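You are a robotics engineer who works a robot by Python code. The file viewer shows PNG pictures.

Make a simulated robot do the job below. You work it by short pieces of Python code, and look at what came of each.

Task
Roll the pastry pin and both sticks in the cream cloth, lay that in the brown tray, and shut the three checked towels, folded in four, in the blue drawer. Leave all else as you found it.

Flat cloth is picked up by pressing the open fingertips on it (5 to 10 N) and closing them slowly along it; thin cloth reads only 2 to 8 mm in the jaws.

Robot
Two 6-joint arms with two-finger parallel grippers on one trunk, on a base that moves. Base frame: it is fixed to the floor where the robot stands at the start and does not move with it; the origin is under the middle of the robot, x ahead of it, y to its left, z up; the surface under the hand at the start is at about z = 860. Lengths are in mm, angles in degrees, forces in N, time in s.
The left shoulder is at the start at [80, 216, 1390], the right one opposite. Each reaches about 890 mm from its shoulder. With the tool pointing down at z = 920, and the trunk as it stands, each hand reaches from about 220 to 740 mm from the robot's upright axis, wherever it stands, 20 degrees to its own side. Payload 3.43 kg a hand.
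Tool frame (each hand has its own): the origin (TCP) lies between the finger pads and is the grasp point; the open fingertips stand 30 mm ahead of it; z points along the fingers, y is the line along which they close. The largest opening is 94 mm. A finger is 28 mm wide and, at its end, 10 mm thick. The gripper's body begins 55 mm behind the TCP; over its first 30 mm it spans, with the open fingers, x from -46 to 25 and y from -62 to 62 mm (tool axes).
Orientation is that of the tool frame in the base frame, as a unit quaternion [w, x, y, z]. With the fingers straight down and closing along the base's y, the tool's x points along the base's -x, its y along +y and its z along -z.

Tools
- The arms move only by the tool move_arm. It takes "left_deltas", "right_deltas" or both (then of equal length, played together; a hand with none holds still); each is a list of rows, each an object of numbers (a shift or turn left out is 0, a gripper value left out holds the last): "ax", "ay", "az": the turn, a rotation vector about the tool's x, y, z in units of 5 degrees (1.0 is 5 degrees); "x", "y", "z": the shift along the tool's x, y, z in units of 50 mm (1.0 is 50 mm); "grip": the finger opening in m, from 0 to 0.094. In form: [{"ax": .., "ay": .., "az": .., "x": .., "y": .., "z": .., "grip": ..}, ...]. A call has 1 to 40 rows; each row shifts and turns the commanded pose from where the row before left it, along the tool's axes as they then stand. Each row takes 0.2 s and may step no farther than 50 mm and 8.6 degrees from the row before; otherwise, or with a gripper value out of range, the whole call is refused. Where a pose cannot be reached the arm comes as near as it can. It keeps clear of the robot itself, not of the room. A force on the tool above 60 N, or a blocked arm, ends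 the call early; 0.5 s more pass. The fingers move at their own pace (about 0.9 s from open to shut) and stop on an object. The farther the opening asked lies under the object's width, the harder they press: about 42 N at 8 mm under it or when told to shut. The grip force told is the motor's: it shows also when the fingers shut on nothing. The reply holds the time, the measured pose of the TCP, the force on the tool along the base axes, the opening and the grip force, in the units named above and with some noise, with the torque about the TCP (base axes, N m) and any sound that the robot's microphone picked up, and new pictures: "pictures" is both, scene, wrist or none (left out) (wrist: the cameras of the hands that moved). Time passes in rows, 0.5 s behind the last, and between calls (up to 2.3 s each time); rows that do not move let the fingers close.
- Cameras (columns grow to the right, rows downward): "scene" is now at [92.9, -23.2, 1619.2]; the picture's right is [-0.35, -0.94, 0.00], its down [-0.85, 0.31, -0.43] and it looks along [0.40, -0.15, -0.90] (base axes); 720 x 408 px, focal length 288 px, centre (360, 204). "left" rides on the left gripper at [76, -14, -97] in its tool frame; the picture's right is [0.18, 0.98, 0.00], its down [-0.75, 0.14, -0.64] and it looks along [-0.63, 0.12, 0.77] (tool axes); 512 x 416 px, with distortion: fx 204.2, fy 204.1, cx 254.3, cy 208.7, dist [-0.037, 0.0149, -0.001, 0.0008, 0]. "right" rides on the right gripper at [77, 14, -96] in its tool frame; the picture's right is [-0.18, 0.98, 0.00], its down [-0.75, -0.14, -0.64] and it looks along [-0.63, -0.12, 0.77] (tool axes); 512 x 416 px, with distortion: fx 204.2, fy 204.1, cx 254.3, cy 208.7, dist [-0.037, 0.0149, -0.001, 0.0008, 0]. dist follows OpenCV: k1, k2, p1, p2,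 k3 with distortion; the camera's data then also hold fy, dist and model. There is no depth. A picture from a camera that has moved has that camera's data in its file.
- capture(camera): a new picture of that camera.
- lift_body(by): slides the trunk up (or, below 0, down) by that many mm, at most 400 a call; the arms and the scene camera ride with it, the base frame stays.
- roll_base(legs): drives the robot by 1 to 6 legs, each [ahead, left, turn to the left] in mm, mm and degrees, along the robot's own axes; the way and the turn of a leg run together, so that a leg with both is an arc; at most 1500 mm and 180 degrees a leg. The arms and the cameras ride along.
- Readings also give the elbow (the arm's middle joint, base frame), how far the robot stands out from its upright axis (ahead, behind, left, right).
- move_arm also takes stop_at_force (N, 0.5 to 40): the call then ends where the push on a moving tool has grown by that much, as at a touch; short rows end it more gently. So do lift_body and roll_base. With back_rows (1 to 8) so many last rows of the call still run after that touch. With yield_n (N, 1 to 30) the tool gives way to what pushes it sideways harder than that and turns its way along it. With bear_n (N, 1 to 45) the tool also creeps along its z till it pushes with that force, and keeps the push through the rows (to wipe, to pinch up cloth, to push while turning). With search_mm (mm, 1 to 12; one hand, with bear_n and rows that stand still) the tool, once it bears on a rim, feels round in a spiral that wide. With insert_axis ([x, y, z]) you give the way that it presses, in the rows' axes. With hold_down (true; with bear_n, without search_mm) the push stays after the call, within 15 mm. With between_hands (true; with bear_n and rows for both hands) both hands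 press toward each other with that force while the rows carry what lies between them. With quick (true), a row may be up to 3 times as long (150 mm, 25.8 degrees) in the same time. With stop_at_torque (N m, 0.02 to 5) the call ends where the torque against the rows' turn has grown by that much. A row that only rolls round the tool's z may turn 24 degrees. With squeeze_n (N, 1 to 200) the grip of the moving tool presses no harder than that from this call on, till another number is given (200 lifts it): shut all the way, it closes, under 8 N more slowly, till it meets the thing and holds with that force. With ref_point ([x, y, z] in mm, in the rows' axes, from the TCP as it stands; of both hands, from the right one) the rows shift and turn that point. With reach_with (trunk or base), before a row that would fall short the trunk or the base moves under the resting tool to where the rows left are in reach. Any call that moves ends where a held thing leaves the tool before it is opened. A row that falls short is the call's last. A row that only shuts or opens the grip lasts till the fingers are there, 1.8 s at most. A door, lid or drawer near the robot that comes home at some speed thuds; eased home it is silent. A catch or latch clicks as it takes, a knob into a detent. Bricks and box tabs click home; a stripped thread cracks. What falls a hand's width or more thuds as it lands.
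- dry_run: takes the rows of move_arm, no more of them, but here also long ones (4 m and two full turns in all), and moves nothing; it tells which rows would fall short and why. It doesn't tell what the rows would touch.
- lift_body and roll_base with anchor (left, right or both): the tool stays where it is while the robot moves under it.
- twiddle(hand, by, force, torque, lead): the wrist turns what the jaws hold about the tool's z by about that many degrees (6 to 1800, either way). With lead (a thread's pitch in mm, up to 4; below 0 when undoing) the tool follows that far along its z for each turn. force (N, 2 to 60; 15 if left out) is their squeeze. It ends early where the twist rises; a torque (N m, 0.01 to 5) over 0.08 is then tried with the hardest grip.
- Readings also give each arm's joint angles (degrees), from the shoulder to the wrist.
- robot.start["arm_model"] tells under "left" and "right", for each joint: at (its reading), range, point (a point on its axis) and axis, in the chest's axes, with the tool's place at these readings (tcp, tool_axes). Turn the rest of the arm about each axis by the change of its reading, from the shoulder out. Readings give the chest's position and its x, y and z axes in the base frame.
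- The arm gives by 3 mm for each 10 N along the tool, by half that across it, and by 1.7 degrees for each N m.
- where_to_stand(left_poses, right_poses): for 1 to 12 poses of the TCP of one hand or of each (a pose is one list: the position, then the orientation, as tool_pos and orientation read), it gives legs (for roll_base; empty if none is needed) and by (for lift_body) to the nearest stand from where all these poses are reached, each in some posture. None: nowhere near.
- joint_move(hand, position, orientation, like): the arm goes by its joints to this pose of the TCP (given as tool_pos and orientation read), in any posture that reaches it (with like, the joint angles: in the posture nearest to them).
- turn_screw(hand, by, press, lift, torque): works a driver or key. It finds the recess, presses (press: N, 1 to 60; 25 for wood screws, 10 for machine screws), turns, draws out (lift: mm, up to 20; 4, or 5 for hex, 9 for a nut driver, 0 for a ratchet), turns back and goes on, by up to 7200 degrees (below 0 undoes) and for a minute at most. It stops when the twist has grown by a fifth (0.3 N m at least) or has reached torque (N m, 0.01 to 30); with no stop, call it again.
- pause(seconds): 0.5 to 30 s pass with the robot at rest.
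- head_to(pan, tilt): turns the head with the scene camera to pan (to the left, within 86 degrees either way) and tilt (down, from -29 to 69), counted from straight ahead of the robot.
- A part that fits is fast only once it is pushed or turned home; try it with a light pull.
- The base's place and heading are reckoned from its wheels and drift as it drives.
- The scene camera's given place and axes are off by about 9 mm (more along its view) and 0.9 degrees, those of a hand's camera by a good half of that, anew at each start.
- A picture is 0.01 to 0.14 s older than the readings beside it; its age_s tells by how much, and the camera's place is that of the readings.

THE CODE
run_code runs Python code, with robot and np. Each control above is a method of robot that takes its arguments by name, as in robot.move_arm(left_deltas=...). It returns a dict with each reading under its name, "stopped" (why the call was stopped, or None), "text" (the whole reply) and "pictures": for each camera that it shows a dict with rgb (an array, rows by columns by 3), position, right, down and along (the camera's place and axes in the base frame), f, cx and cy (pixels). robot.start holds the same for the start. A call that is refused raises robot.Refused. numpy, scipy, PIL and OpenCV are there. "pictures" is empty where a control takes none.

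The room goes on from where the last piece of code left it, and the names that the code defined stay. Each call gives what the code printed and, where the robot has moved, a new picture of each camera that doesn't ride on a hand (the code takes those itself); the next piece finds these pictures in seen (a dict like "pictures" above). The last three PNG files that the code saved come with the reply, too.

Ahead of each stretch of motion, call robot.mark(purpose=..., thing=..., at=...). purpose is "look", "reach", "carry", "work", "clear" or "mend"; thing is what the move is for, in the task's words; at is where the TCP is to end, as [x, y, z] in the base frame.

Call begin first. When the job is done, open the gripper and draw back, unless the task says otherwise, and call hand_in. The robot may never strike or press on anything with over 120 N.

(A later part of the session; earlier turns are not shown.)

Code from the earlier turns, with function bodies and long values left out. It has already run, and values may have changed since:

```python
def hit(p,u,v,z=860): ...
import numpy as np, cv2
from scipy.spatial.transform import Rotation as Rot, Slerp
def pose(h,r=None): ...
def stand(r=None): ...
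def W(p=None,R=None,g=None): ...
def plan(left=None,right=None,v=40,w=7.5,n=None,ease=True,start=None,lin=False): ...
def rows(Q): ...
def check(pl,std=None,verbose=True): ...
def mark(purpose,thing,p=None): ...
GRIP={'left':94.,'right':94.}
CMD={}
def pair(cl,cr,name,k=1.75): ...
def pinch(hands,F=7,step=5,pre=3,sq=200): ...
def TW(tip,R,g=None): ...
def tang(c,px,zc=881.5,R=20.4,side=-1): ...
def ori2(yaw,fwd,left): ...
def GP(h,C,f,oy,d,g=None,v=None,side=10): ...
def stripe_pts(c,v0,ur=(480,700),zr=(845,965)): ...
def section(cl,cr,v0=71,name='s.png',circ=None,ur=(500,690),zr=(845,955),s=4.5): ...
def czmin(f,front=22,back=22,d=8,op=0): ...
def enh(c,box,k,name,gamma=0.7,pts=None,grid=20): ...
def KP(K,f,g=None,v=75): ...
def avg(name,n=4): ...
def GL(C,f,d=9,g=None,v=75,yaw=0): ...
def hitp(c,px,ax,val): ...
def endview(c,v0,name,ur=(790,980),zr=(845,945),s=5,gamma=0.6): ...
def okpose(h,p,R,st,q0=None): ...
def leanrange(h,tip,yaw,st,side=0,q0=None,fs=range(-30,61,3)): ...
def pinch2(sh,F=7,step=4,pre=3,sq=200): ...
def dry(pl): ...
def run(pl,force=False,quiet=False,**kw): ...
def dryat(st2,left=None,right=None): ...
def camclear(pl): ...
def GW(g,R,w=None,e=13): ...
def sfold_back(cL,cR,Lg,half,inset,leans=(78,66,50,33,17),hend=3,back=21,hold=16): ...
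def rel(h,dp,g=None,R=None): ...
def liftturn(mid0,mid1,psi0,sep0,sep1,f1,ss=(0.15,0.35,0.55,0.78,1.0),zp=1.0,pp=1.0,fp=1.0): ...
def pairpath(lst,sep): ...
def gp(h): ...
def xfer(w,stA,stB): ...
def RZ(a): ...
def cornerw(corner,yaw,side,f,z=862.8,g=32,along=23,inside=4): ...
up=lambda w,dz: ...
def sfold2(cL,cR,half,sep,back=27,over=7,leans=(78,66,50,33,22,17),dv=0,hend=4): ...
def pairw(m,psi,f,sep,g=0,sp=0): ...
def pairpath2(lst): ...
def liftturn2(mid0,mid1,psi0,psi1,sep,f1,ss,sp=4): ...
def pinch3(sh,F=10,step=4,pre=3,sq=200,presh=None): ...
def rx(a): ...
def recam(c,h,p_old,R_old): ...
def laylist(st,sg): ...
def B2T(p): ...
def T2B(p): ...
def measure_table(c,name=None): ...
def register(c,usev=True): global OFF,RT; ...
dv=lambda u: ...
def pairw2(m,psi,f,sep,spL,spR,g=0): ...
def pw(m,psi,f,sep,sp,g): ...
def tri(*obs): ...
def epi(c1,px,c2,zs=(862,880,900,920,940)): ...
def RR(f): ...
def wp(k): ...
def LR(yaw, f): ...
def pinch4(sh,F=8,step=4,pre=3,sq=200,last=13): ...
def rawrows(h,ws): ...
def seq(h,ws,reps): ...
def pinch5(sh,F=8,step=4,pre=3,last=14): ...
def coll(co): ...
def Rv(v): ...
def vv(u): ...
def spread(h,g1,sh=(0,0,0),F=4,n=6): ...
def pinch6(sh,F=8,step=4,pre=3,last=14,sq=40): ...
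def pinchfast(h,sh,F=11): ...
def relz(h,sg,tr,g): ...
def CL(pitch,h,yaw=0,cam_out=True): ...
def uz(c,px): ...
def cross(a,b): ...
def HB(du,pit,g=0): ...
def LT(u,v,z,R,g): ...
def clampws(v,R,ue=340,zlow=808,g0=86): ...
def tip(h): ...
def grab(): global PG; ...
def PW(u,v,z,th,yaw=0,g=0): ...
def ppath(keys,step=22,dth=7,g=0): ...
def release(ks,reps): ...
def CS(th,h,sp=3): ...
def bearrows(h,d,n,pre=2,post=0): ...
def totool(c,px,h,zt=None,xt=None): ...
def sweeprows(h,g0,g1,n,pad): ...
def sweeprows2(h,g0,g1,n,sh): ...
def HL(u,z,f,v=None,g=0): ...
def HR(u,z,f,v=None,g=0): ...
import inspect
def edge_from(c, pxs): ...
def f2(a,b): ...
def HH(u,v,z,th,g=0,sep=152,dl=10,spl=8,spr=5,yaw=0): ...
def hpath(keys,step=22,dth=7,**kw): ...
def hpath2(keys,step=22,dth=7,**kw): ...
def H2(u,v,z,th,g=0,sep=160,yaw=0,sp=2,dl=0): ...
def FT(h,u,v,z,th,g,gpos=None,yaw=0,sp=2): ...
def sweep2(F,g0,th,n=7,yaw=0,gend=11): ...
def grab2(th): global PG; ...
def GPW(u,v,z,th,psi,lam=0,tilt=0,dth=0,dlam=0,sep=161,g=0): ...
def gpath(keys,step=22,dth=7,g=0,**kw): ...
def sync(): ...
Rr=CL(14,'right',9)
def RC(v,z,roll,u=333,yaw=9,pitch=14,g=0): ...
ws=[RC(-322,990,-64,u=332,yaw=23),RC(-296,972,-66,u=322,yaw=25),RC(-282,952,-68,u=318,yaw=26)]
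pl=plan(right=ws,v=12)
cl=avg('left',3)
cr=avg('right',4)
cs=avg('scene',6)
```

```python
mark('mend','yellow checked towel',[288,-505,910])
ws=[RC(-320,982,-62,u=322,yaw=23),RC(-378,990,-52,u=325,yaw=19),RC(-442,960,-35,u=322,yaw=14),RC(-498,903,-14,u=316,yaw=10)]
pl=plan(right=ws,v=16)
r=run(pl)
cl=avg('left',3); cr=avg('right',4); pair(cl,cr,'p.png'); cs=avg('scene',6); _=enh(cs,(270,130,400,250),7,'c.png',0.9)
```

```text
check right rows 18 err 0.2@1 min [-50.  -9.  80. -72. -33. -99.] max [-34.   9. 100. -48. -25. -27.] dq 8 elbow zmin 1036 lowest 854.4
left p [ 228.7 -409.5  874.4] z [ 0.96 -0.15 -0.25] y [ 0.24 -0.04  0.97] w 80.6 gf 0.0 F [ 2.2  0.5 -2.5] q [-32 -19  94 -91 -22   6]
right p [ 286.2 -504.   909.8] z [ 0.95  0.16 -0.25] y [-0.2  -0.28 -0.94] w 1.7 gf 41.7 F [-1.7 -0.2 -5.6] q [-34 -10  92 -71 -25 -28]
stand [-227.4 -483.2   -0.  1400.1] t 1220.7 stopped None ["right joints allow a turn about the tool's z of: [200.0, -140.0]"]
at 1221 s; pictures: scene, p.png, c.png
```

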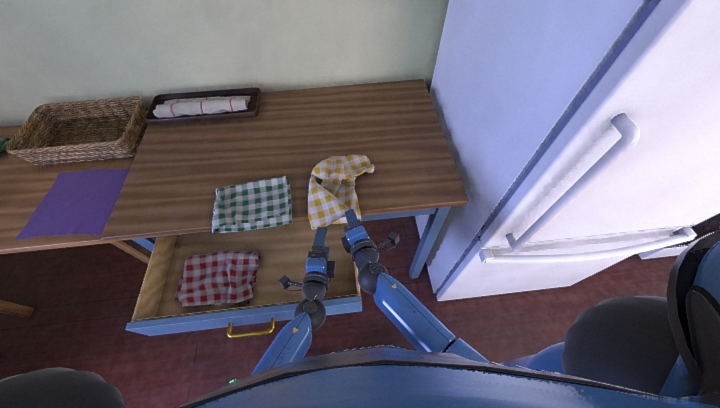

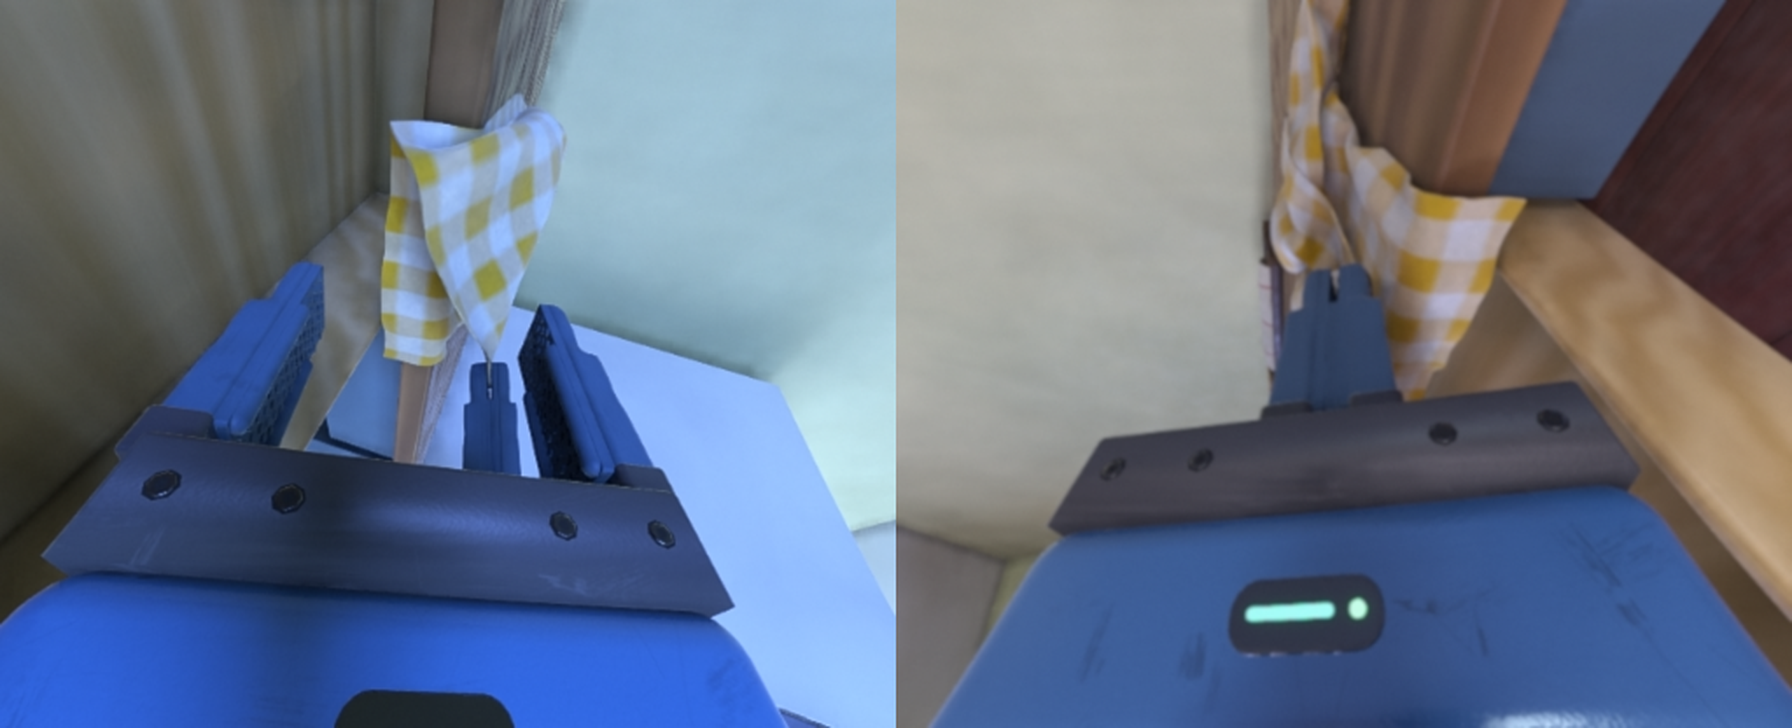

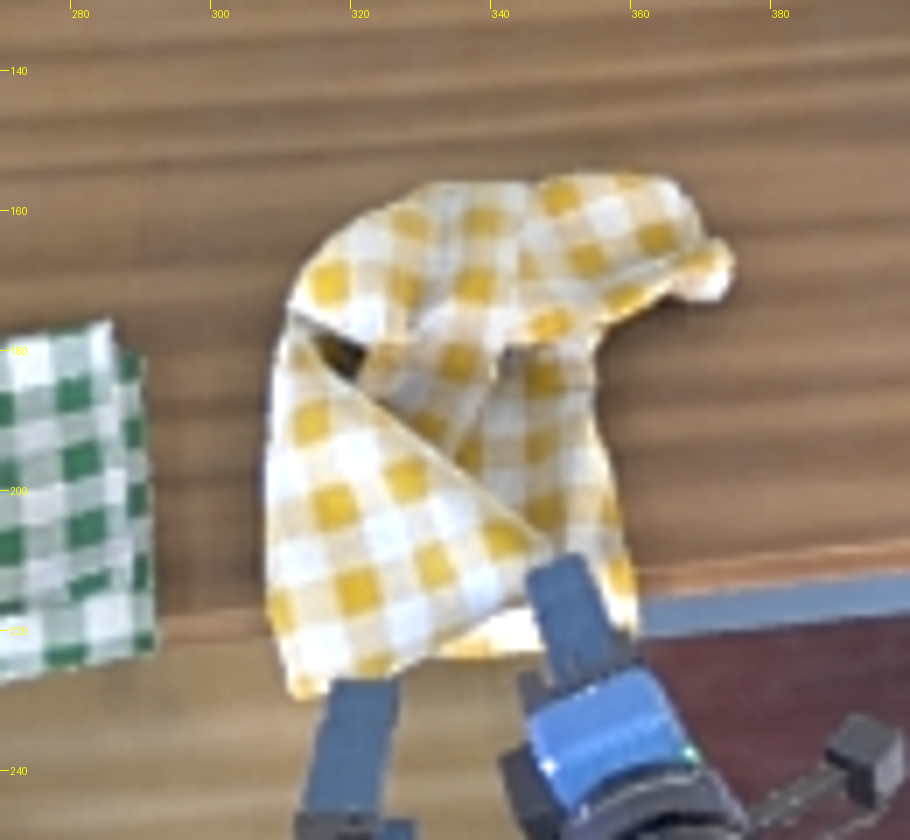

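```python
Rl=CL(20,'left',0); vL=-524
mark('mend','yellow checked towel',[305,vL,880])
wr=[RC(-492,960,-20,u=322,yaw=12),RC(-505,1018,-22,u=328,yaw=16),RC(-512,1028,-22,u=330,yaw=17),RC(-512,1028,-22,u=330,yaw=17)]
p,R=CMD['left']
wl=[W(p+[0,0,8],R,78),W(np.array([228,-440,898.]),CL(17,'left',-6),80),W(np.array([235,-515,893.]),Rl,88),LT(292,vL,812,Rl,90)]
pl=plan(left=wl,right=wr,v=20)
r=run(pl,stop_at_force=15)
cl=avg('left',6); cr=avg('right',3); pair(cl,cr,'p.png'); cs=avg('scene',6); _=enh(cs,(270,130,420,280),6,'c.png',0.9)
```

```text
check left rows 14 err 0.2@4 min [-52. -20.  76. -91. -52. -10.] max [-32.   1.  98. -70. -22.   6.] dq 7 elbow zmin 1036 lowest 802.6
 check right rows 14 err 0.2@9 min [-34. -11.  92. -71. -30. -97.] max [-25.  -9. 116. -15. -25. -28.] dq 13 elbow zmin 1037 lowest 854.5
left p [ 279.1 -523.8  865.2] z [ 0.94 -0.   -0.33] y [0.33 0.   0.94] w 89.8 gf 0.0 F [-1.3  0.6 -0.1] q [-48   1  76 -75 -46  -1]
right p [ 301.9 -519.8 1035.2] z [ 0.93  0.28 -0.24] y [-0.1  -0.42 -0.9 ] w 1.7 gf 41.7 F [-1.2  0.8 -6.1] q [-25 -11 116 -16 -30 -96]
stand [-227.2 -483.2   -0.  1400.1] t 1231.4 stopped None ["left joints allow a turn about the tool's z of: [170.0, -170.0]", "right joints allow a turn about the tool's z of: [270.0, -70.0]"]
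at 1231 s; pictures: scene, p.png, c.png
```

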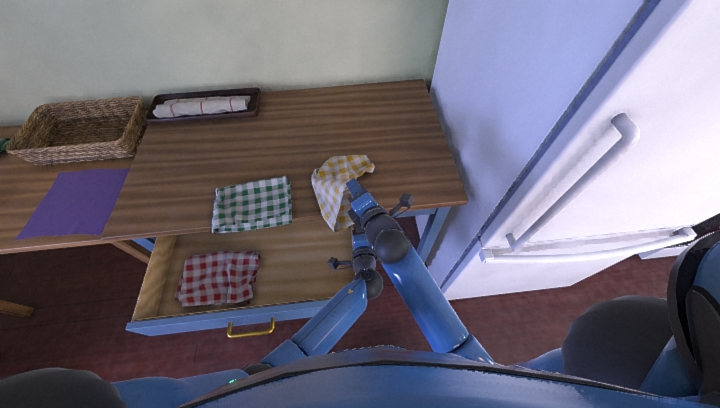

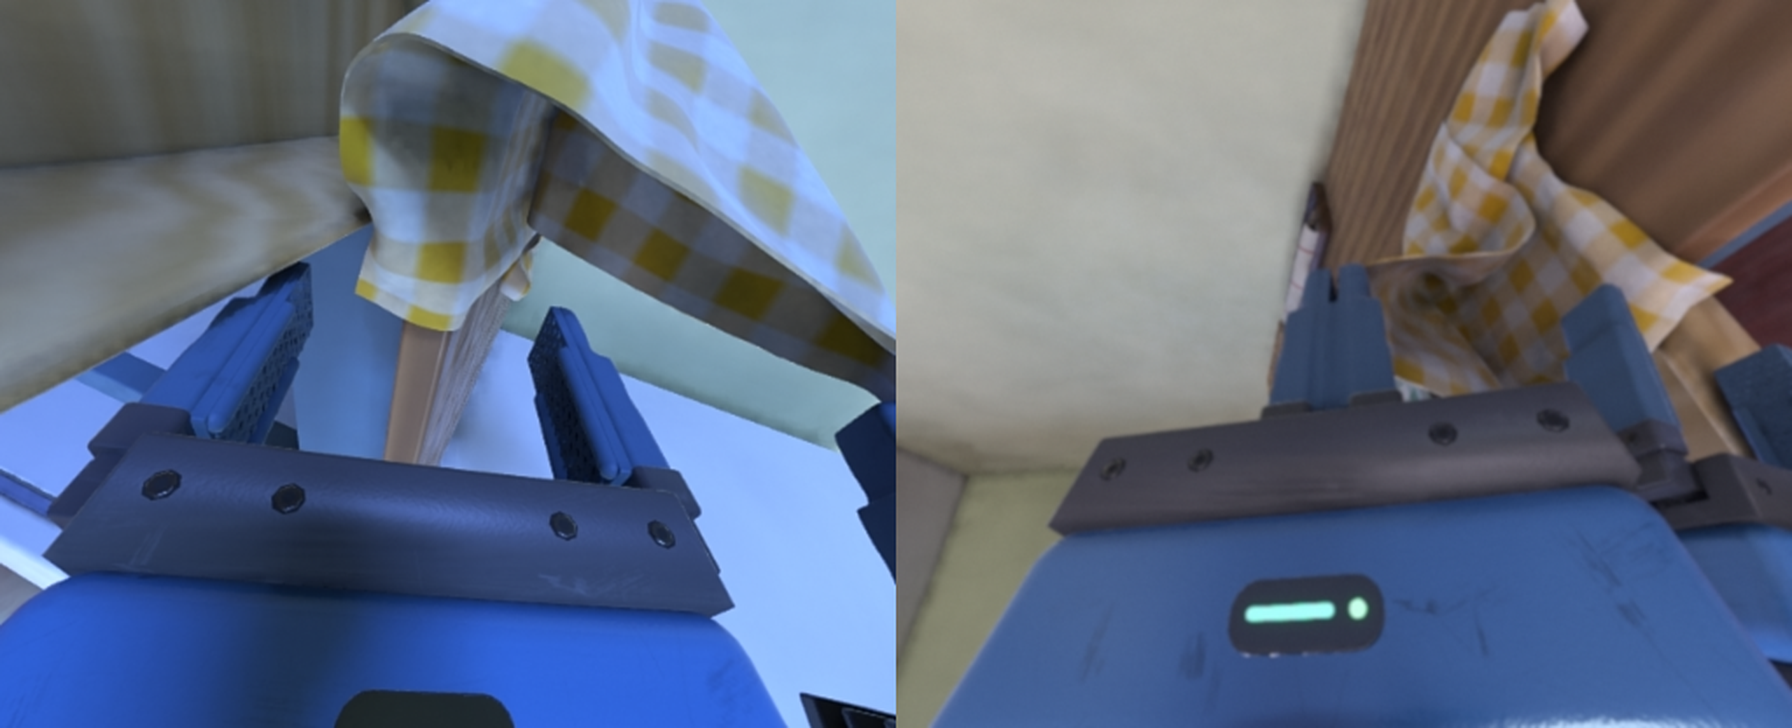

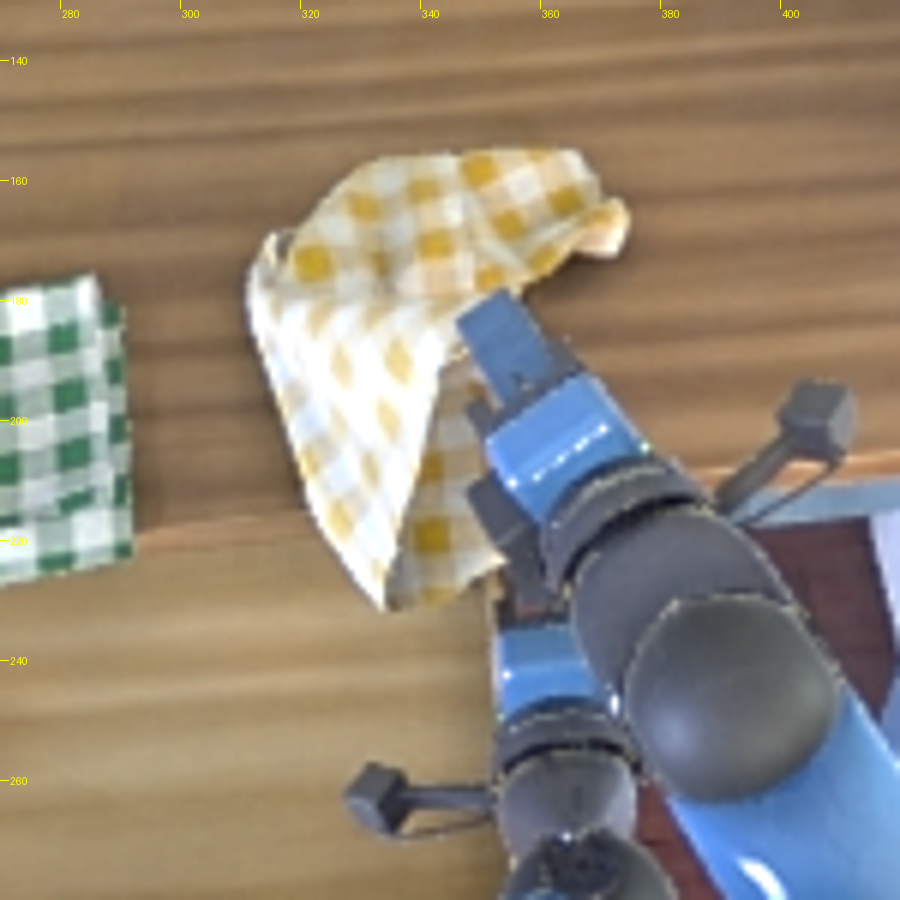

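```python
B,e=tri((cl,(203.5,167)),(cr,(477,160))); print(B,e)
print('edge pt',hitp(cl,(213,127),0,330).round(), 'apron',hit(cl,171,137,828).round())
```

```text
[ 331.9 -542.   810. ] [0.7, 0.7]
edge pt [ 330. -505.  817.] apron [ 268. -491.  828.]
at 1231 s; pictures: none, as the robot has not moved
```

```python
vL=-533
ws=[LT(300,vL,799,Rl,90),LT(350,vL,799,Rl,90),LT(350,vL,811,Rl,86),LT(340,vL,819,Rl,80),LT(329,vL,828,Rl,72),LT(326,vL,843,Rl,58),LT(328,vL,856,Rl,44)]
r=run({'left':seq('left',ws,[1,3,1,1,1,1,1])},stop_at_force=15)
cl=avg('left',6); cr=avg('right',3); pair(cl,cr,'p.png'); _=enh(cl,(170,110,300,250),6,'a.png',0.9,grid=10)
```

```text
check left rows 9 err 0.2@8 min [-48.   1.  62. -79. -46.  -8.] max [-42.  10.  77. -70. -40.   3.] dq 6 elbow zmin 1039 lowest 789.6
left p [ 307.7 -532.6  886.8] z [ 0.94 -0.   -0.35] y [ 0.35 -0.    0.94] w 43.7 gf 0.1 F [ 2.   0.5 -4.5] q [-45   4  77 -70 -45  -8]
right p [ 301.8 -519.8 1035.3] z [ 0.93  0.28 -0.24] y [-0.1  -0.42 -0.9 ] w 1.7 gf 42.1 F [-1.2  0.8 -6.1] q [-25 -11 116 -16 -30 -96]
stand [-227.3 -483.2   -0.  1400.1] t 1236.7 stopped None ["left joints allow a turn about the tool's z of: [160.0, -180.0]"]
at 1237 s; pictures: scene, p.png, a.png
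```

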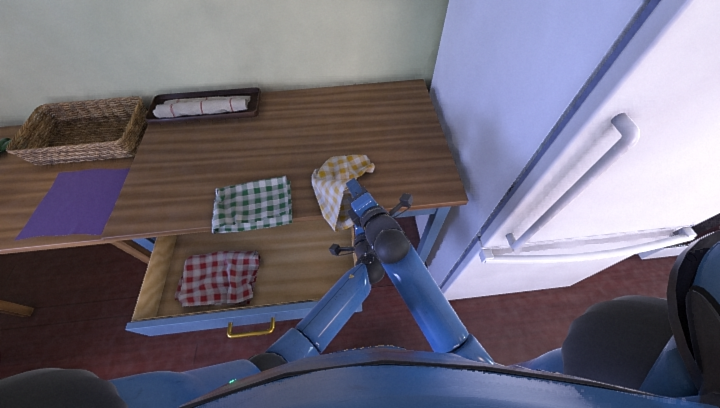

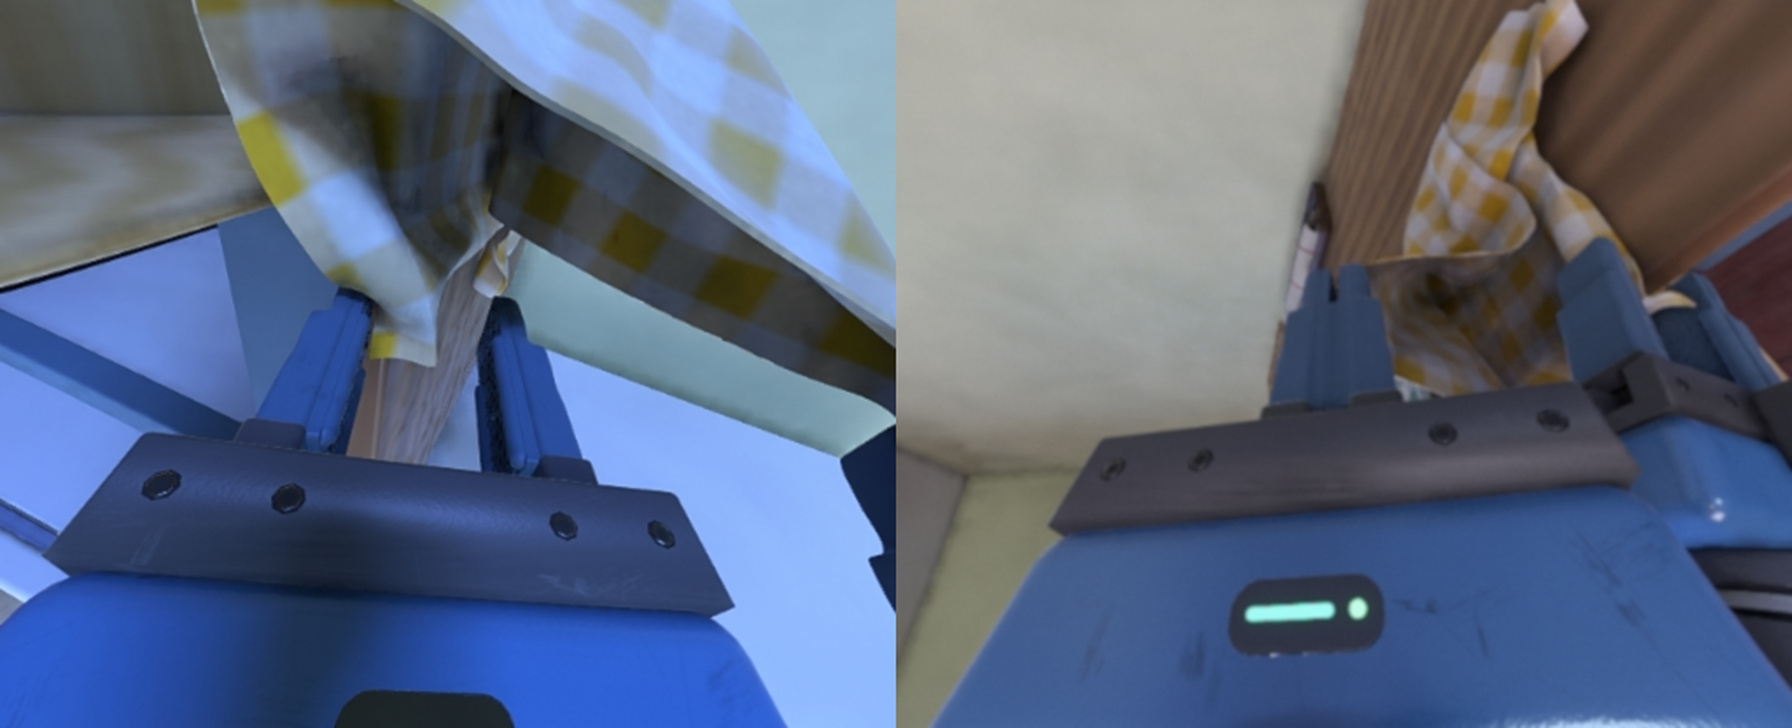

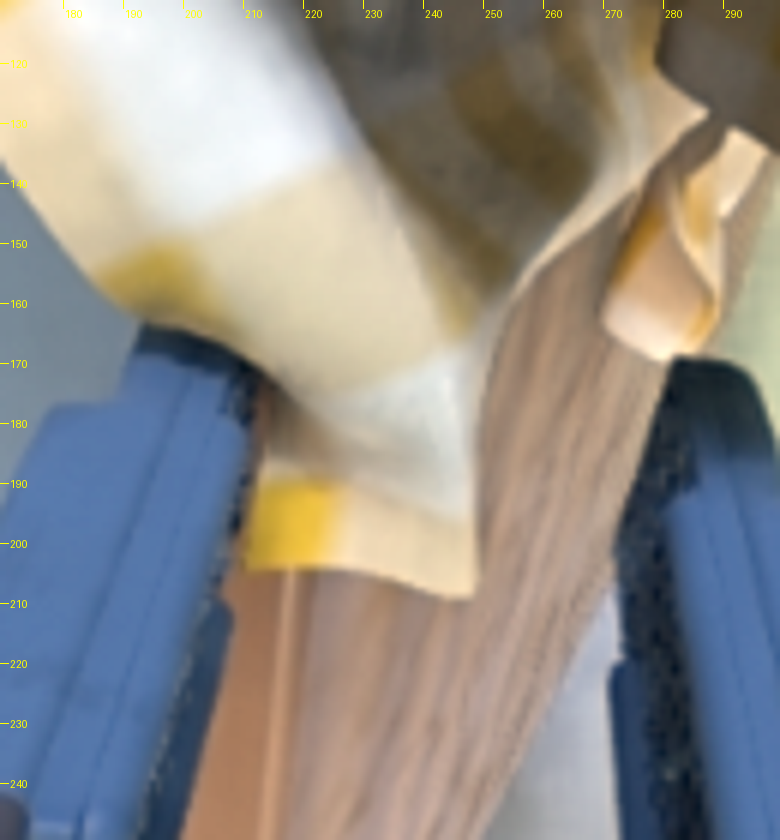

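```python
ws=[LT(329,vL,866,Rl,42),LT(334,vL,873,Rl,38),LT(343,vL,874,Rl,28),LT(345,vL,875,Rl,14),TW([347,vL,879],Rl,0),TW([347,vL,879],Rl,0)]
r=run({'left':seq('left',ws,[1,1,2,2,1,2])},stop_at_force=15)
cl=avg('left',6); cr=avg('right',3); pair(cl,cr,'p.png'); _=enh(cl,(170,110,300,250),6,'a.png',0.9,grid=10)
```

```text
check left rows 9 err 0.1@1 min [-45.   4.  76. -70. -46. -11.] max [-44.   6.  79. -68. -44.  -8.] dq 2 elbow zmin 1041 lowest 846.4
left p [ 319.1 -533.7  889.7] z [ 0.94  0.   -0.34] y [0.34 0.01 0.94] w 2.4 gf 42.0 F [ 1.   1.4 -1.3] q [-44   6  76 -70 -44  -8]
right p [ 301.8 -519.7 1035.3] z [ 0.93  0.28 -0.24] y [-0.1  -0.42 -0.9 ] w 1.7 gf 41.9 F [-1.3  0.9 -6.2] q [-25 -11 116 -16 -30 -96]
stand [-227.3 -483.2   -0.  1400.1] t 1238.9 stopped None ["left joints allow a turn about the tool's z of: [160.0, -180.0]"]
at 1239 s; pictures: scene, p.png, a.png
```

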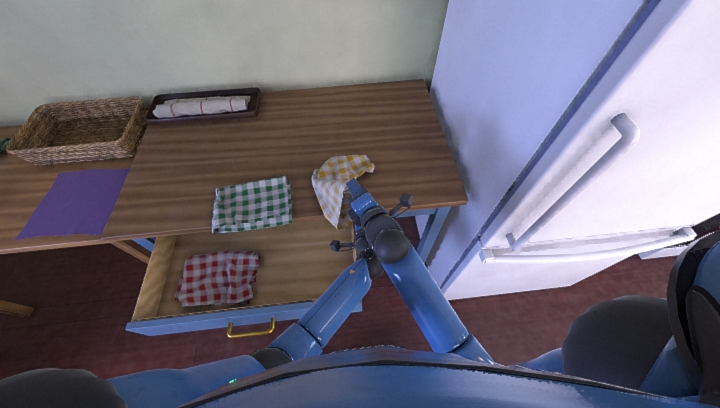

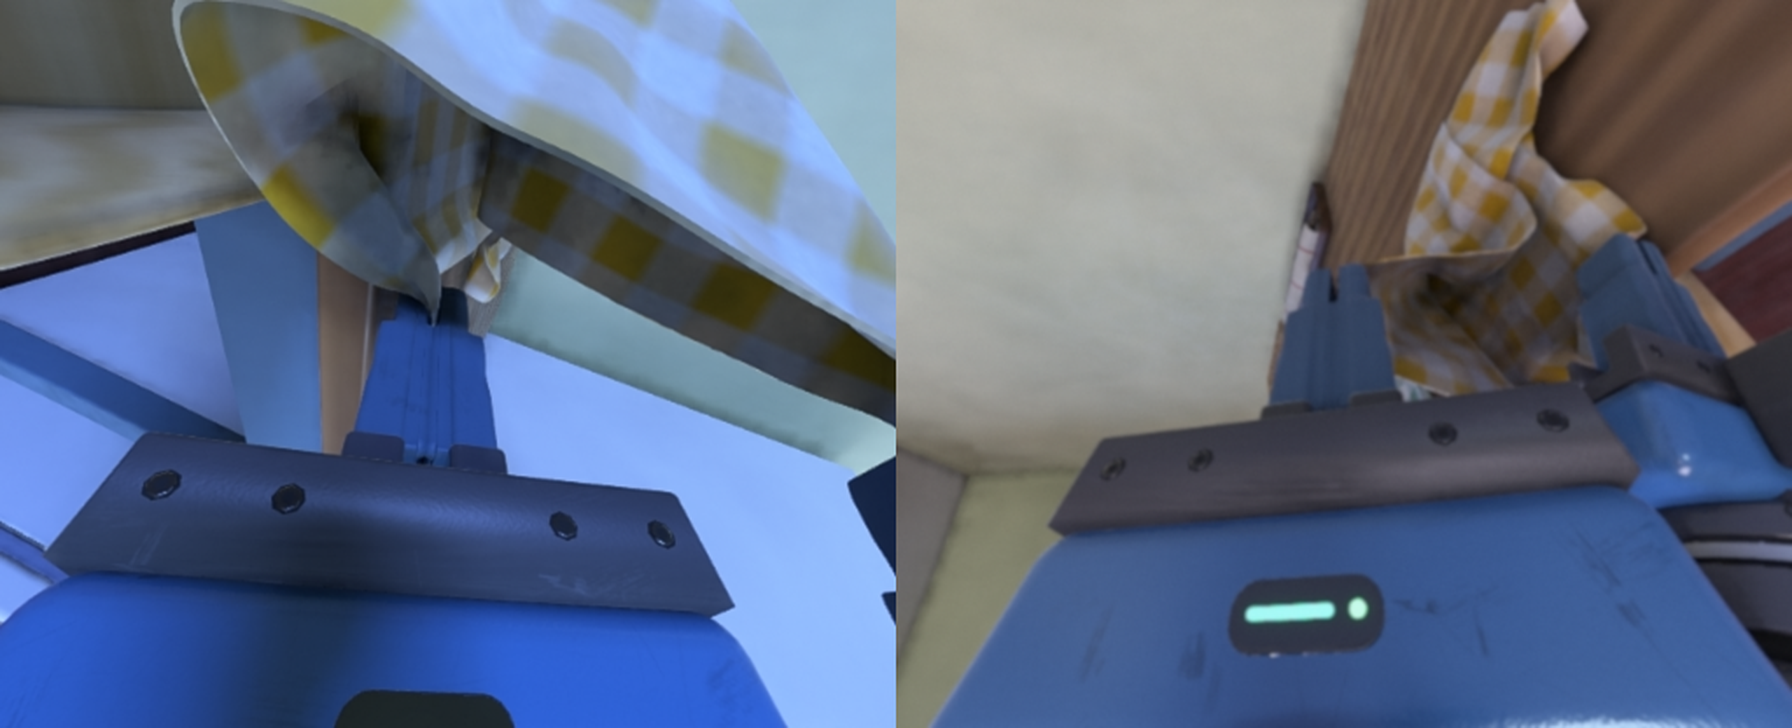

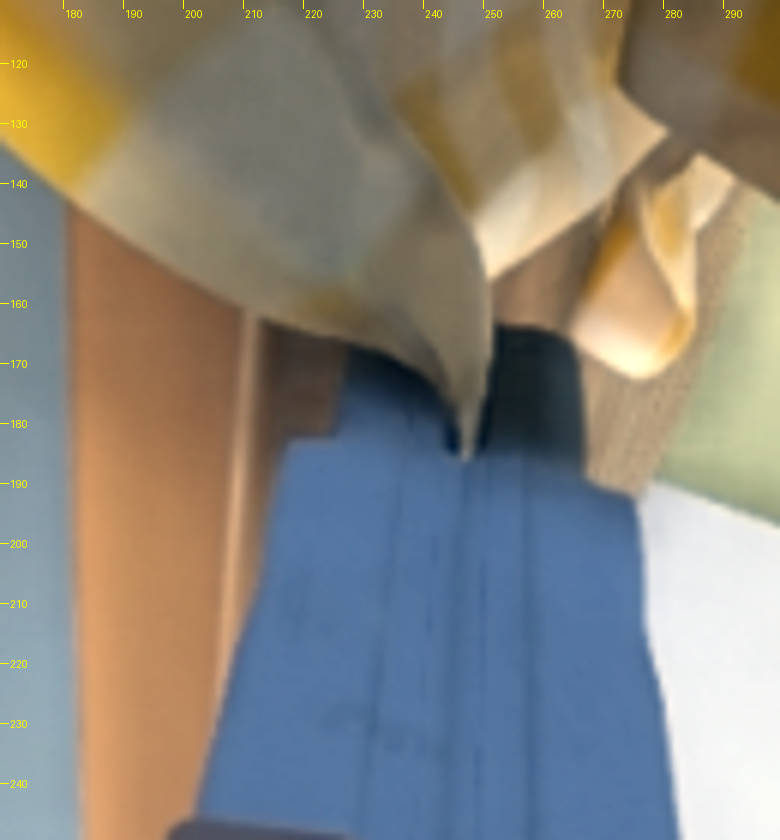

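```python
def RW(h,u,v,z,pitch,yaw=0,roll=0,g=0): return TW([u,v,z],CL(pitch,h,yaw)@Rot.from_euler('z',roll,degrees=True).as_matrix(),g)
def kpath(kl,kr,step=22,dth=7,g=0):
    from scipy.interpolate import PchipInterpolator
    A=np.array(kl,float); B=np.array(kr,float); L=0
    for K in (A,B):
        d=np.diff(K,axis=0); L=np.maximum(L,np.maximum(np.linalg.norm(d[:,:3],axis=1)/step,np.linalg.norm(d[:,3:6],axis=1)/dth))
    s=np.r_[0,np.cumsum(L)]; n=int(np.ceil(s[-1]))+2
    vel=np.minimum(1,np.minimum((np.arange(n)+1)/3.0,(n-np.arange(n))/3.0)); t=np.r_[0,np.cumsum(vel)]/vel.sum()
    o={}
    for h,K in (('left',A),('right',B)):
        P=PchipInterpolator(s,K)(t*s[-1]); o[h]=[(*pose(h)[:2],GRIP[h])]+[tuple(RW(h,*p,g=g)) for p in P[1:]]
    return o
mark('mend','yellow checked towel',[280,-535,1130])
kl=[(347,-533,879,20,0,0),(303,-522,902,25,0,22),(283,-480,965,32,-3,75),(290,-425,1055,35,-6,130)]
kr=[(330,-512,1028,14,17,-22),(318,-578,1042,20,14,-15),(303,-640,1060,28,10,-8),(302,-672,1095,33,8,0)]
pl=kpath(kl,kr,step=20,dth=7); print(len(pl['left']))
r=run(pl)
cl=avg('left',3); cr=avg('right',3); pair(cl,cr,'p.png'); cs=avg('scene',6); _=enh(cs,(270,120,470,280),5,'c.png',0.9)
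```

```text
22
Traceback (most recent call last):
  File "code475", line 17, in <module>
    r=run(pl)
  File "code95", line 6, in run
    raise RuntimeError('dry: '+d['text'][:700])
RuntimeError: dry: left hand would fall short: row 18, 19, 20, 21 (row 18: joint 6 at its end (1 is at the shoulder); short by 12.0 mm and 6.0 degrees; another posture of the arm reaches the last pose; with reach_with the robot looks for a place from which the rows are in reach)
at 1239 s; pictures: scene
```

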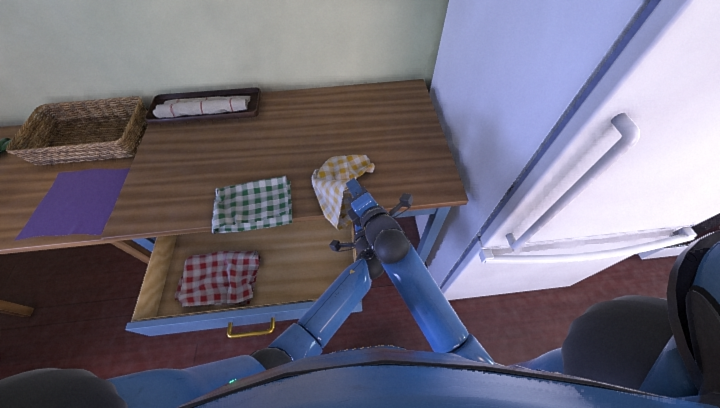

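```python
kl=[(347,-533,879,20,0,0),(303,-522,902,25,0,20),(283,-480,965,32,-5,52),(290,-425,1055,35,-10,75)]
pl=kpath(kl,kr,step=18,dth=7); print(len(pl['left']))
r=run(pl)
cl=avg('left',3); cr=avg('right',3); pair(cl,cr,'p.png'); cs=avg('scene',6); _=enh(cs,(270,120,470,280),5,'c.png',0.9)
```

```text
18
 check left rows 17 err 0.1@17 min [ -47.   -8.   76.  -70.  -72. -151.] max [-27.   6. 132. -14. -44.  -8.] dq 14 elbow zmin 1036 lowest 850.1
 check right rows 17 err 0.2@15 min [ -25.  -14.  116.  -16.  -76. -104.] max [  0.  -7. 139.   7. -30. -96.] dq 4 elbow zmin 1036 lowest 976.0
left p [ 265.4 -420.5 1071.4] z [ 0.81 -0.14 -0.58] y [-0.02 -0.98  0.21] w 2.4 gf 42.1 F [ 1.4 -1.4 -2.2] q [ -27   -6  132  -14  -72 -151]
right p [ 277.5 -675.8 1111.2] z [ 0.83  0.12 -0.54] y [-0.54 -0.08 -0.84] w 1.7 gf 42.0 F [-2.3  0.2 -6.5] q [  0  -7 139   7 -76 -97]
stand [-227.3 -483.2   -0.  1400.1] t 1242.8 stopped None ["left joints allow a turn about the tool's z of: [20.0, -320.0]", "right joints allow a turn about the tool's z of: [260.0, -70.0]"]
at 1243 s; pictures: scene, p.png, c.png
```

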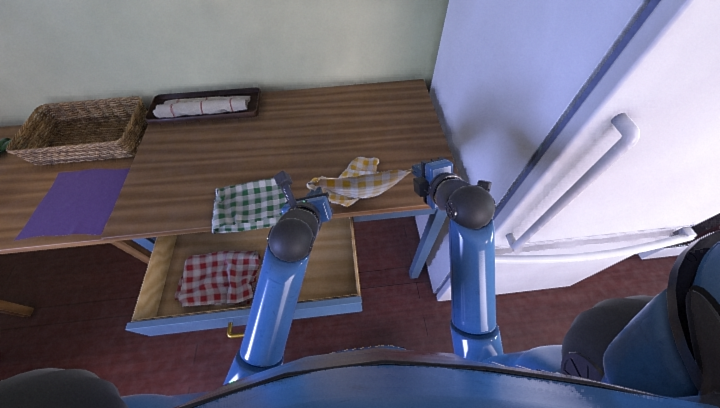

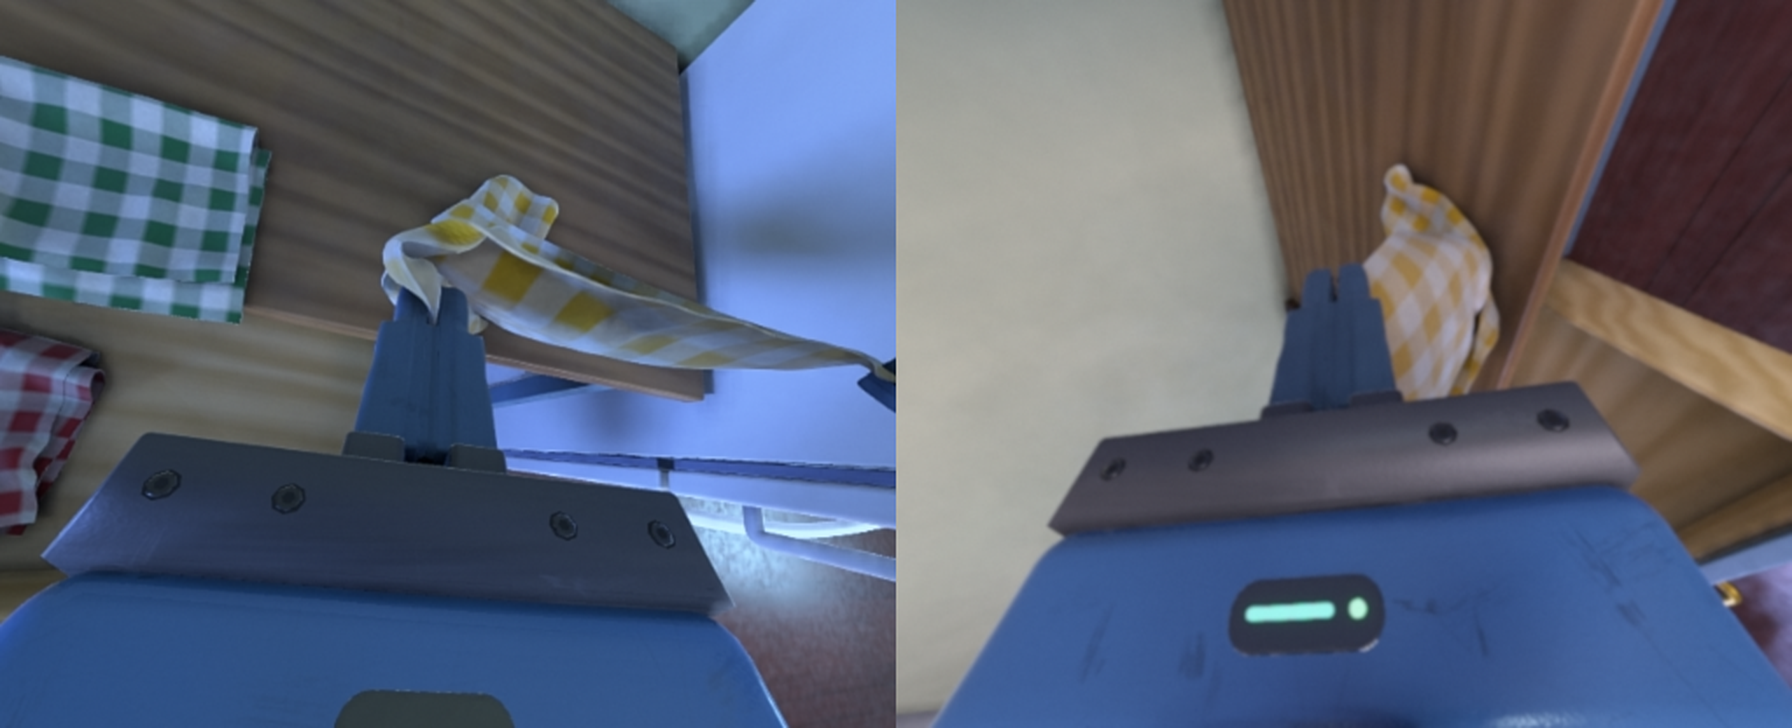

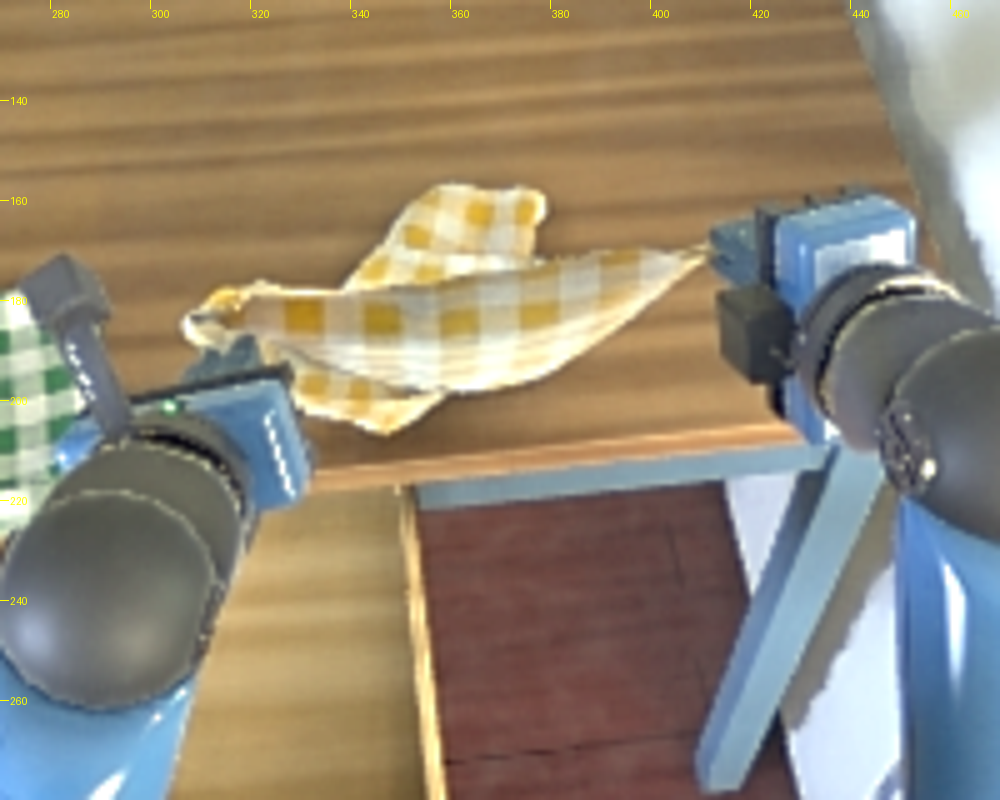

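```python
def PAIR(u,v,z,psi,sep): 
    e=np.array([-np.sin(np.radians(psi)),np.cos(np.radians(psi)),0]); c=np.array([u,v,z],float); return c+e*sep/2,c-e*sep/2
kl=[(290,-425,1055,35,-10,75)]; kr=[(302,-672,1095,33,8,0)]
for (u,v,z,psi,sep),ol,orr in (((372,-560,1195,25,272),(28,-14,75),(30,13,-18)),((432,-592,1315,60,286),(20,-24,75),(27,21,-40)),((462,-628,1375,90,290),(15,-32,75),(24,28,-52))):
    a,b=PAIR(u,v,z,psi,sep); kl.append((*a,*ol)); kr.append((*b,*orr))
pl=kpath(kl,kr,step=22,dth=7); print(len(pl['left']))
d=robot.dry_run(**{h+'_deltas':rows(Q) for h,Q in pl.items()}); print(d['text'][:900])
for h in pl: check(h,pl[h]) if False else None
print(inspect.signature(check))
# later poses
for (v,z,ol,orr) in ((-628,1335,(17,-32,75),(25,28,-52)),(-510,1215,(28,-22,75),(30,26,-52)),(-395,1100,(38,-12,75),(35,26,-52)),(-510,980,(45,-20,75),(38,22,-52)),(-620,873,(50,-28,75),(40,18,-52))):
    a,b=PAIR(462,v,z,90,292)
    print(v,z,dryat(stand(),[RW('left',*a,*ol)],[RW('right',*b,*orr)])[:300])
```

```text
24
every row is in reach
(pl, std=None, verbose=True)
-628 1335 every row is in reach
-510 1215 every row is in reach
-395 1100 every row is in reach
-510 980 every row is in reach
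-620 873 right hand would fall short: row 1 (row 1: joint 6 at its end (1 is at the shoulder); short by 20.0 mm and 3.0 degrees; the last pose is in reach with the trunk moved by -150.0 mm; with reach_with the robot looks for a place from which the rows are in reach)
at 1243 s; pictures: scene
```

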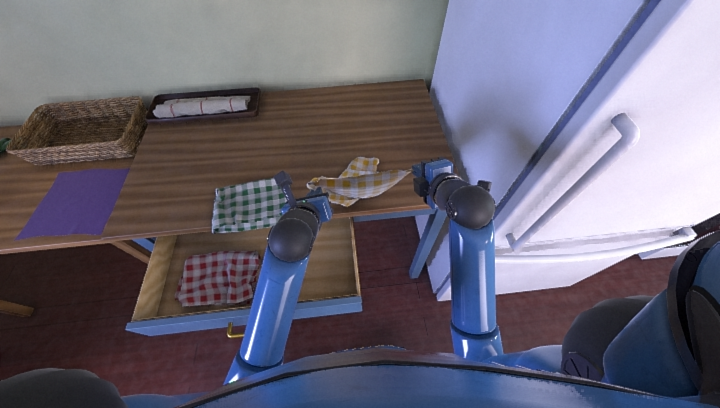

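```python
a,b=PAIR(462,-620,873,90,292)
for tr in (1400,1340):
    for orr in ((40,18,-30),(35,18,-40),(45,18,-45)):
        print(tr,orr,dryat((*stand()[:3],tr),[RW('left',*a,50,-28,75)],[RW('right',*b,*orr)])[:120])
mark('mend','yellow checked towel',[440,-628,1385])
r=run(pl)
cl=avg('left',3); cr=avg('right',3); pair(cl,cr,'p.png'); cs=avg('scene',6); _=enh(cs,(290,30,510,250),4,'c.png',0.9)
```

```text
1400 (40, 18, -30) right hand would fall short: row 1 (row 1: the arm is stretched; short by 11.0 mm and 1.0 degrees; the last pose is in r
1400 (35, 18, -40) right hand would fall short: row 1 (row 1: joint 6 at its end (1 is at the shoulder); short by 17.0 mm and 2.0 degrees; 
1400 (45, 18, -45) right hand would fall short: row 1 (row 1: joint 6 at its end (1 is at the shoulder); short by 14.0 mm and 2.0 degrees; 
1340 (40, 18, -30) every row is in reach
1340 (35, 18, -40) every row is in reach
1340 (45, 18, -45) every row is in reach
 check left rows 23 err 0.1@1 min [ -41.   -6.  128.  -14.  -97. -163.] max [ -25.   38.  143.   -8.  -72. -151.] dq 3 elbow zmin 1036 lowest 1041.8
 check right rows 23 err 0.2@22 min [   0.   -7.   80.    7.  -87. -162.] max [  5.  60. 139.  29. -76. -97.] dq 4 elbow zmin 1036 lowest 1086.5
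left p [ 293.3 -612.  1384.4] z [ 0.82 -0.51 -0.26] y [-0.46 -0.85  0.25] w 2.4 gf 41.9 F [ 3.   1.4 -1.8] q [ -41   38  129   -9  -91 -163]
right p [ 582.1 -640.8 1387.4] z [ 0.81  0.42 -0.41] y [ 0.14 -0.81 -0.56] w 1.7 gf 42.4 F [-3.9 -2.  -5.5] q [   3   60   80   28  -79 -162]
stand [-226.9 -483.4   -0.  1400.1] t 1248.1 stopped None ["left joints allow a turn about the tool's z of: [10.0, -330.0]", "right joints allow a turn about the tool's z of: [330.0, -10.0]"]
at 1249 s; pictures: scene, p.png, c.png
```

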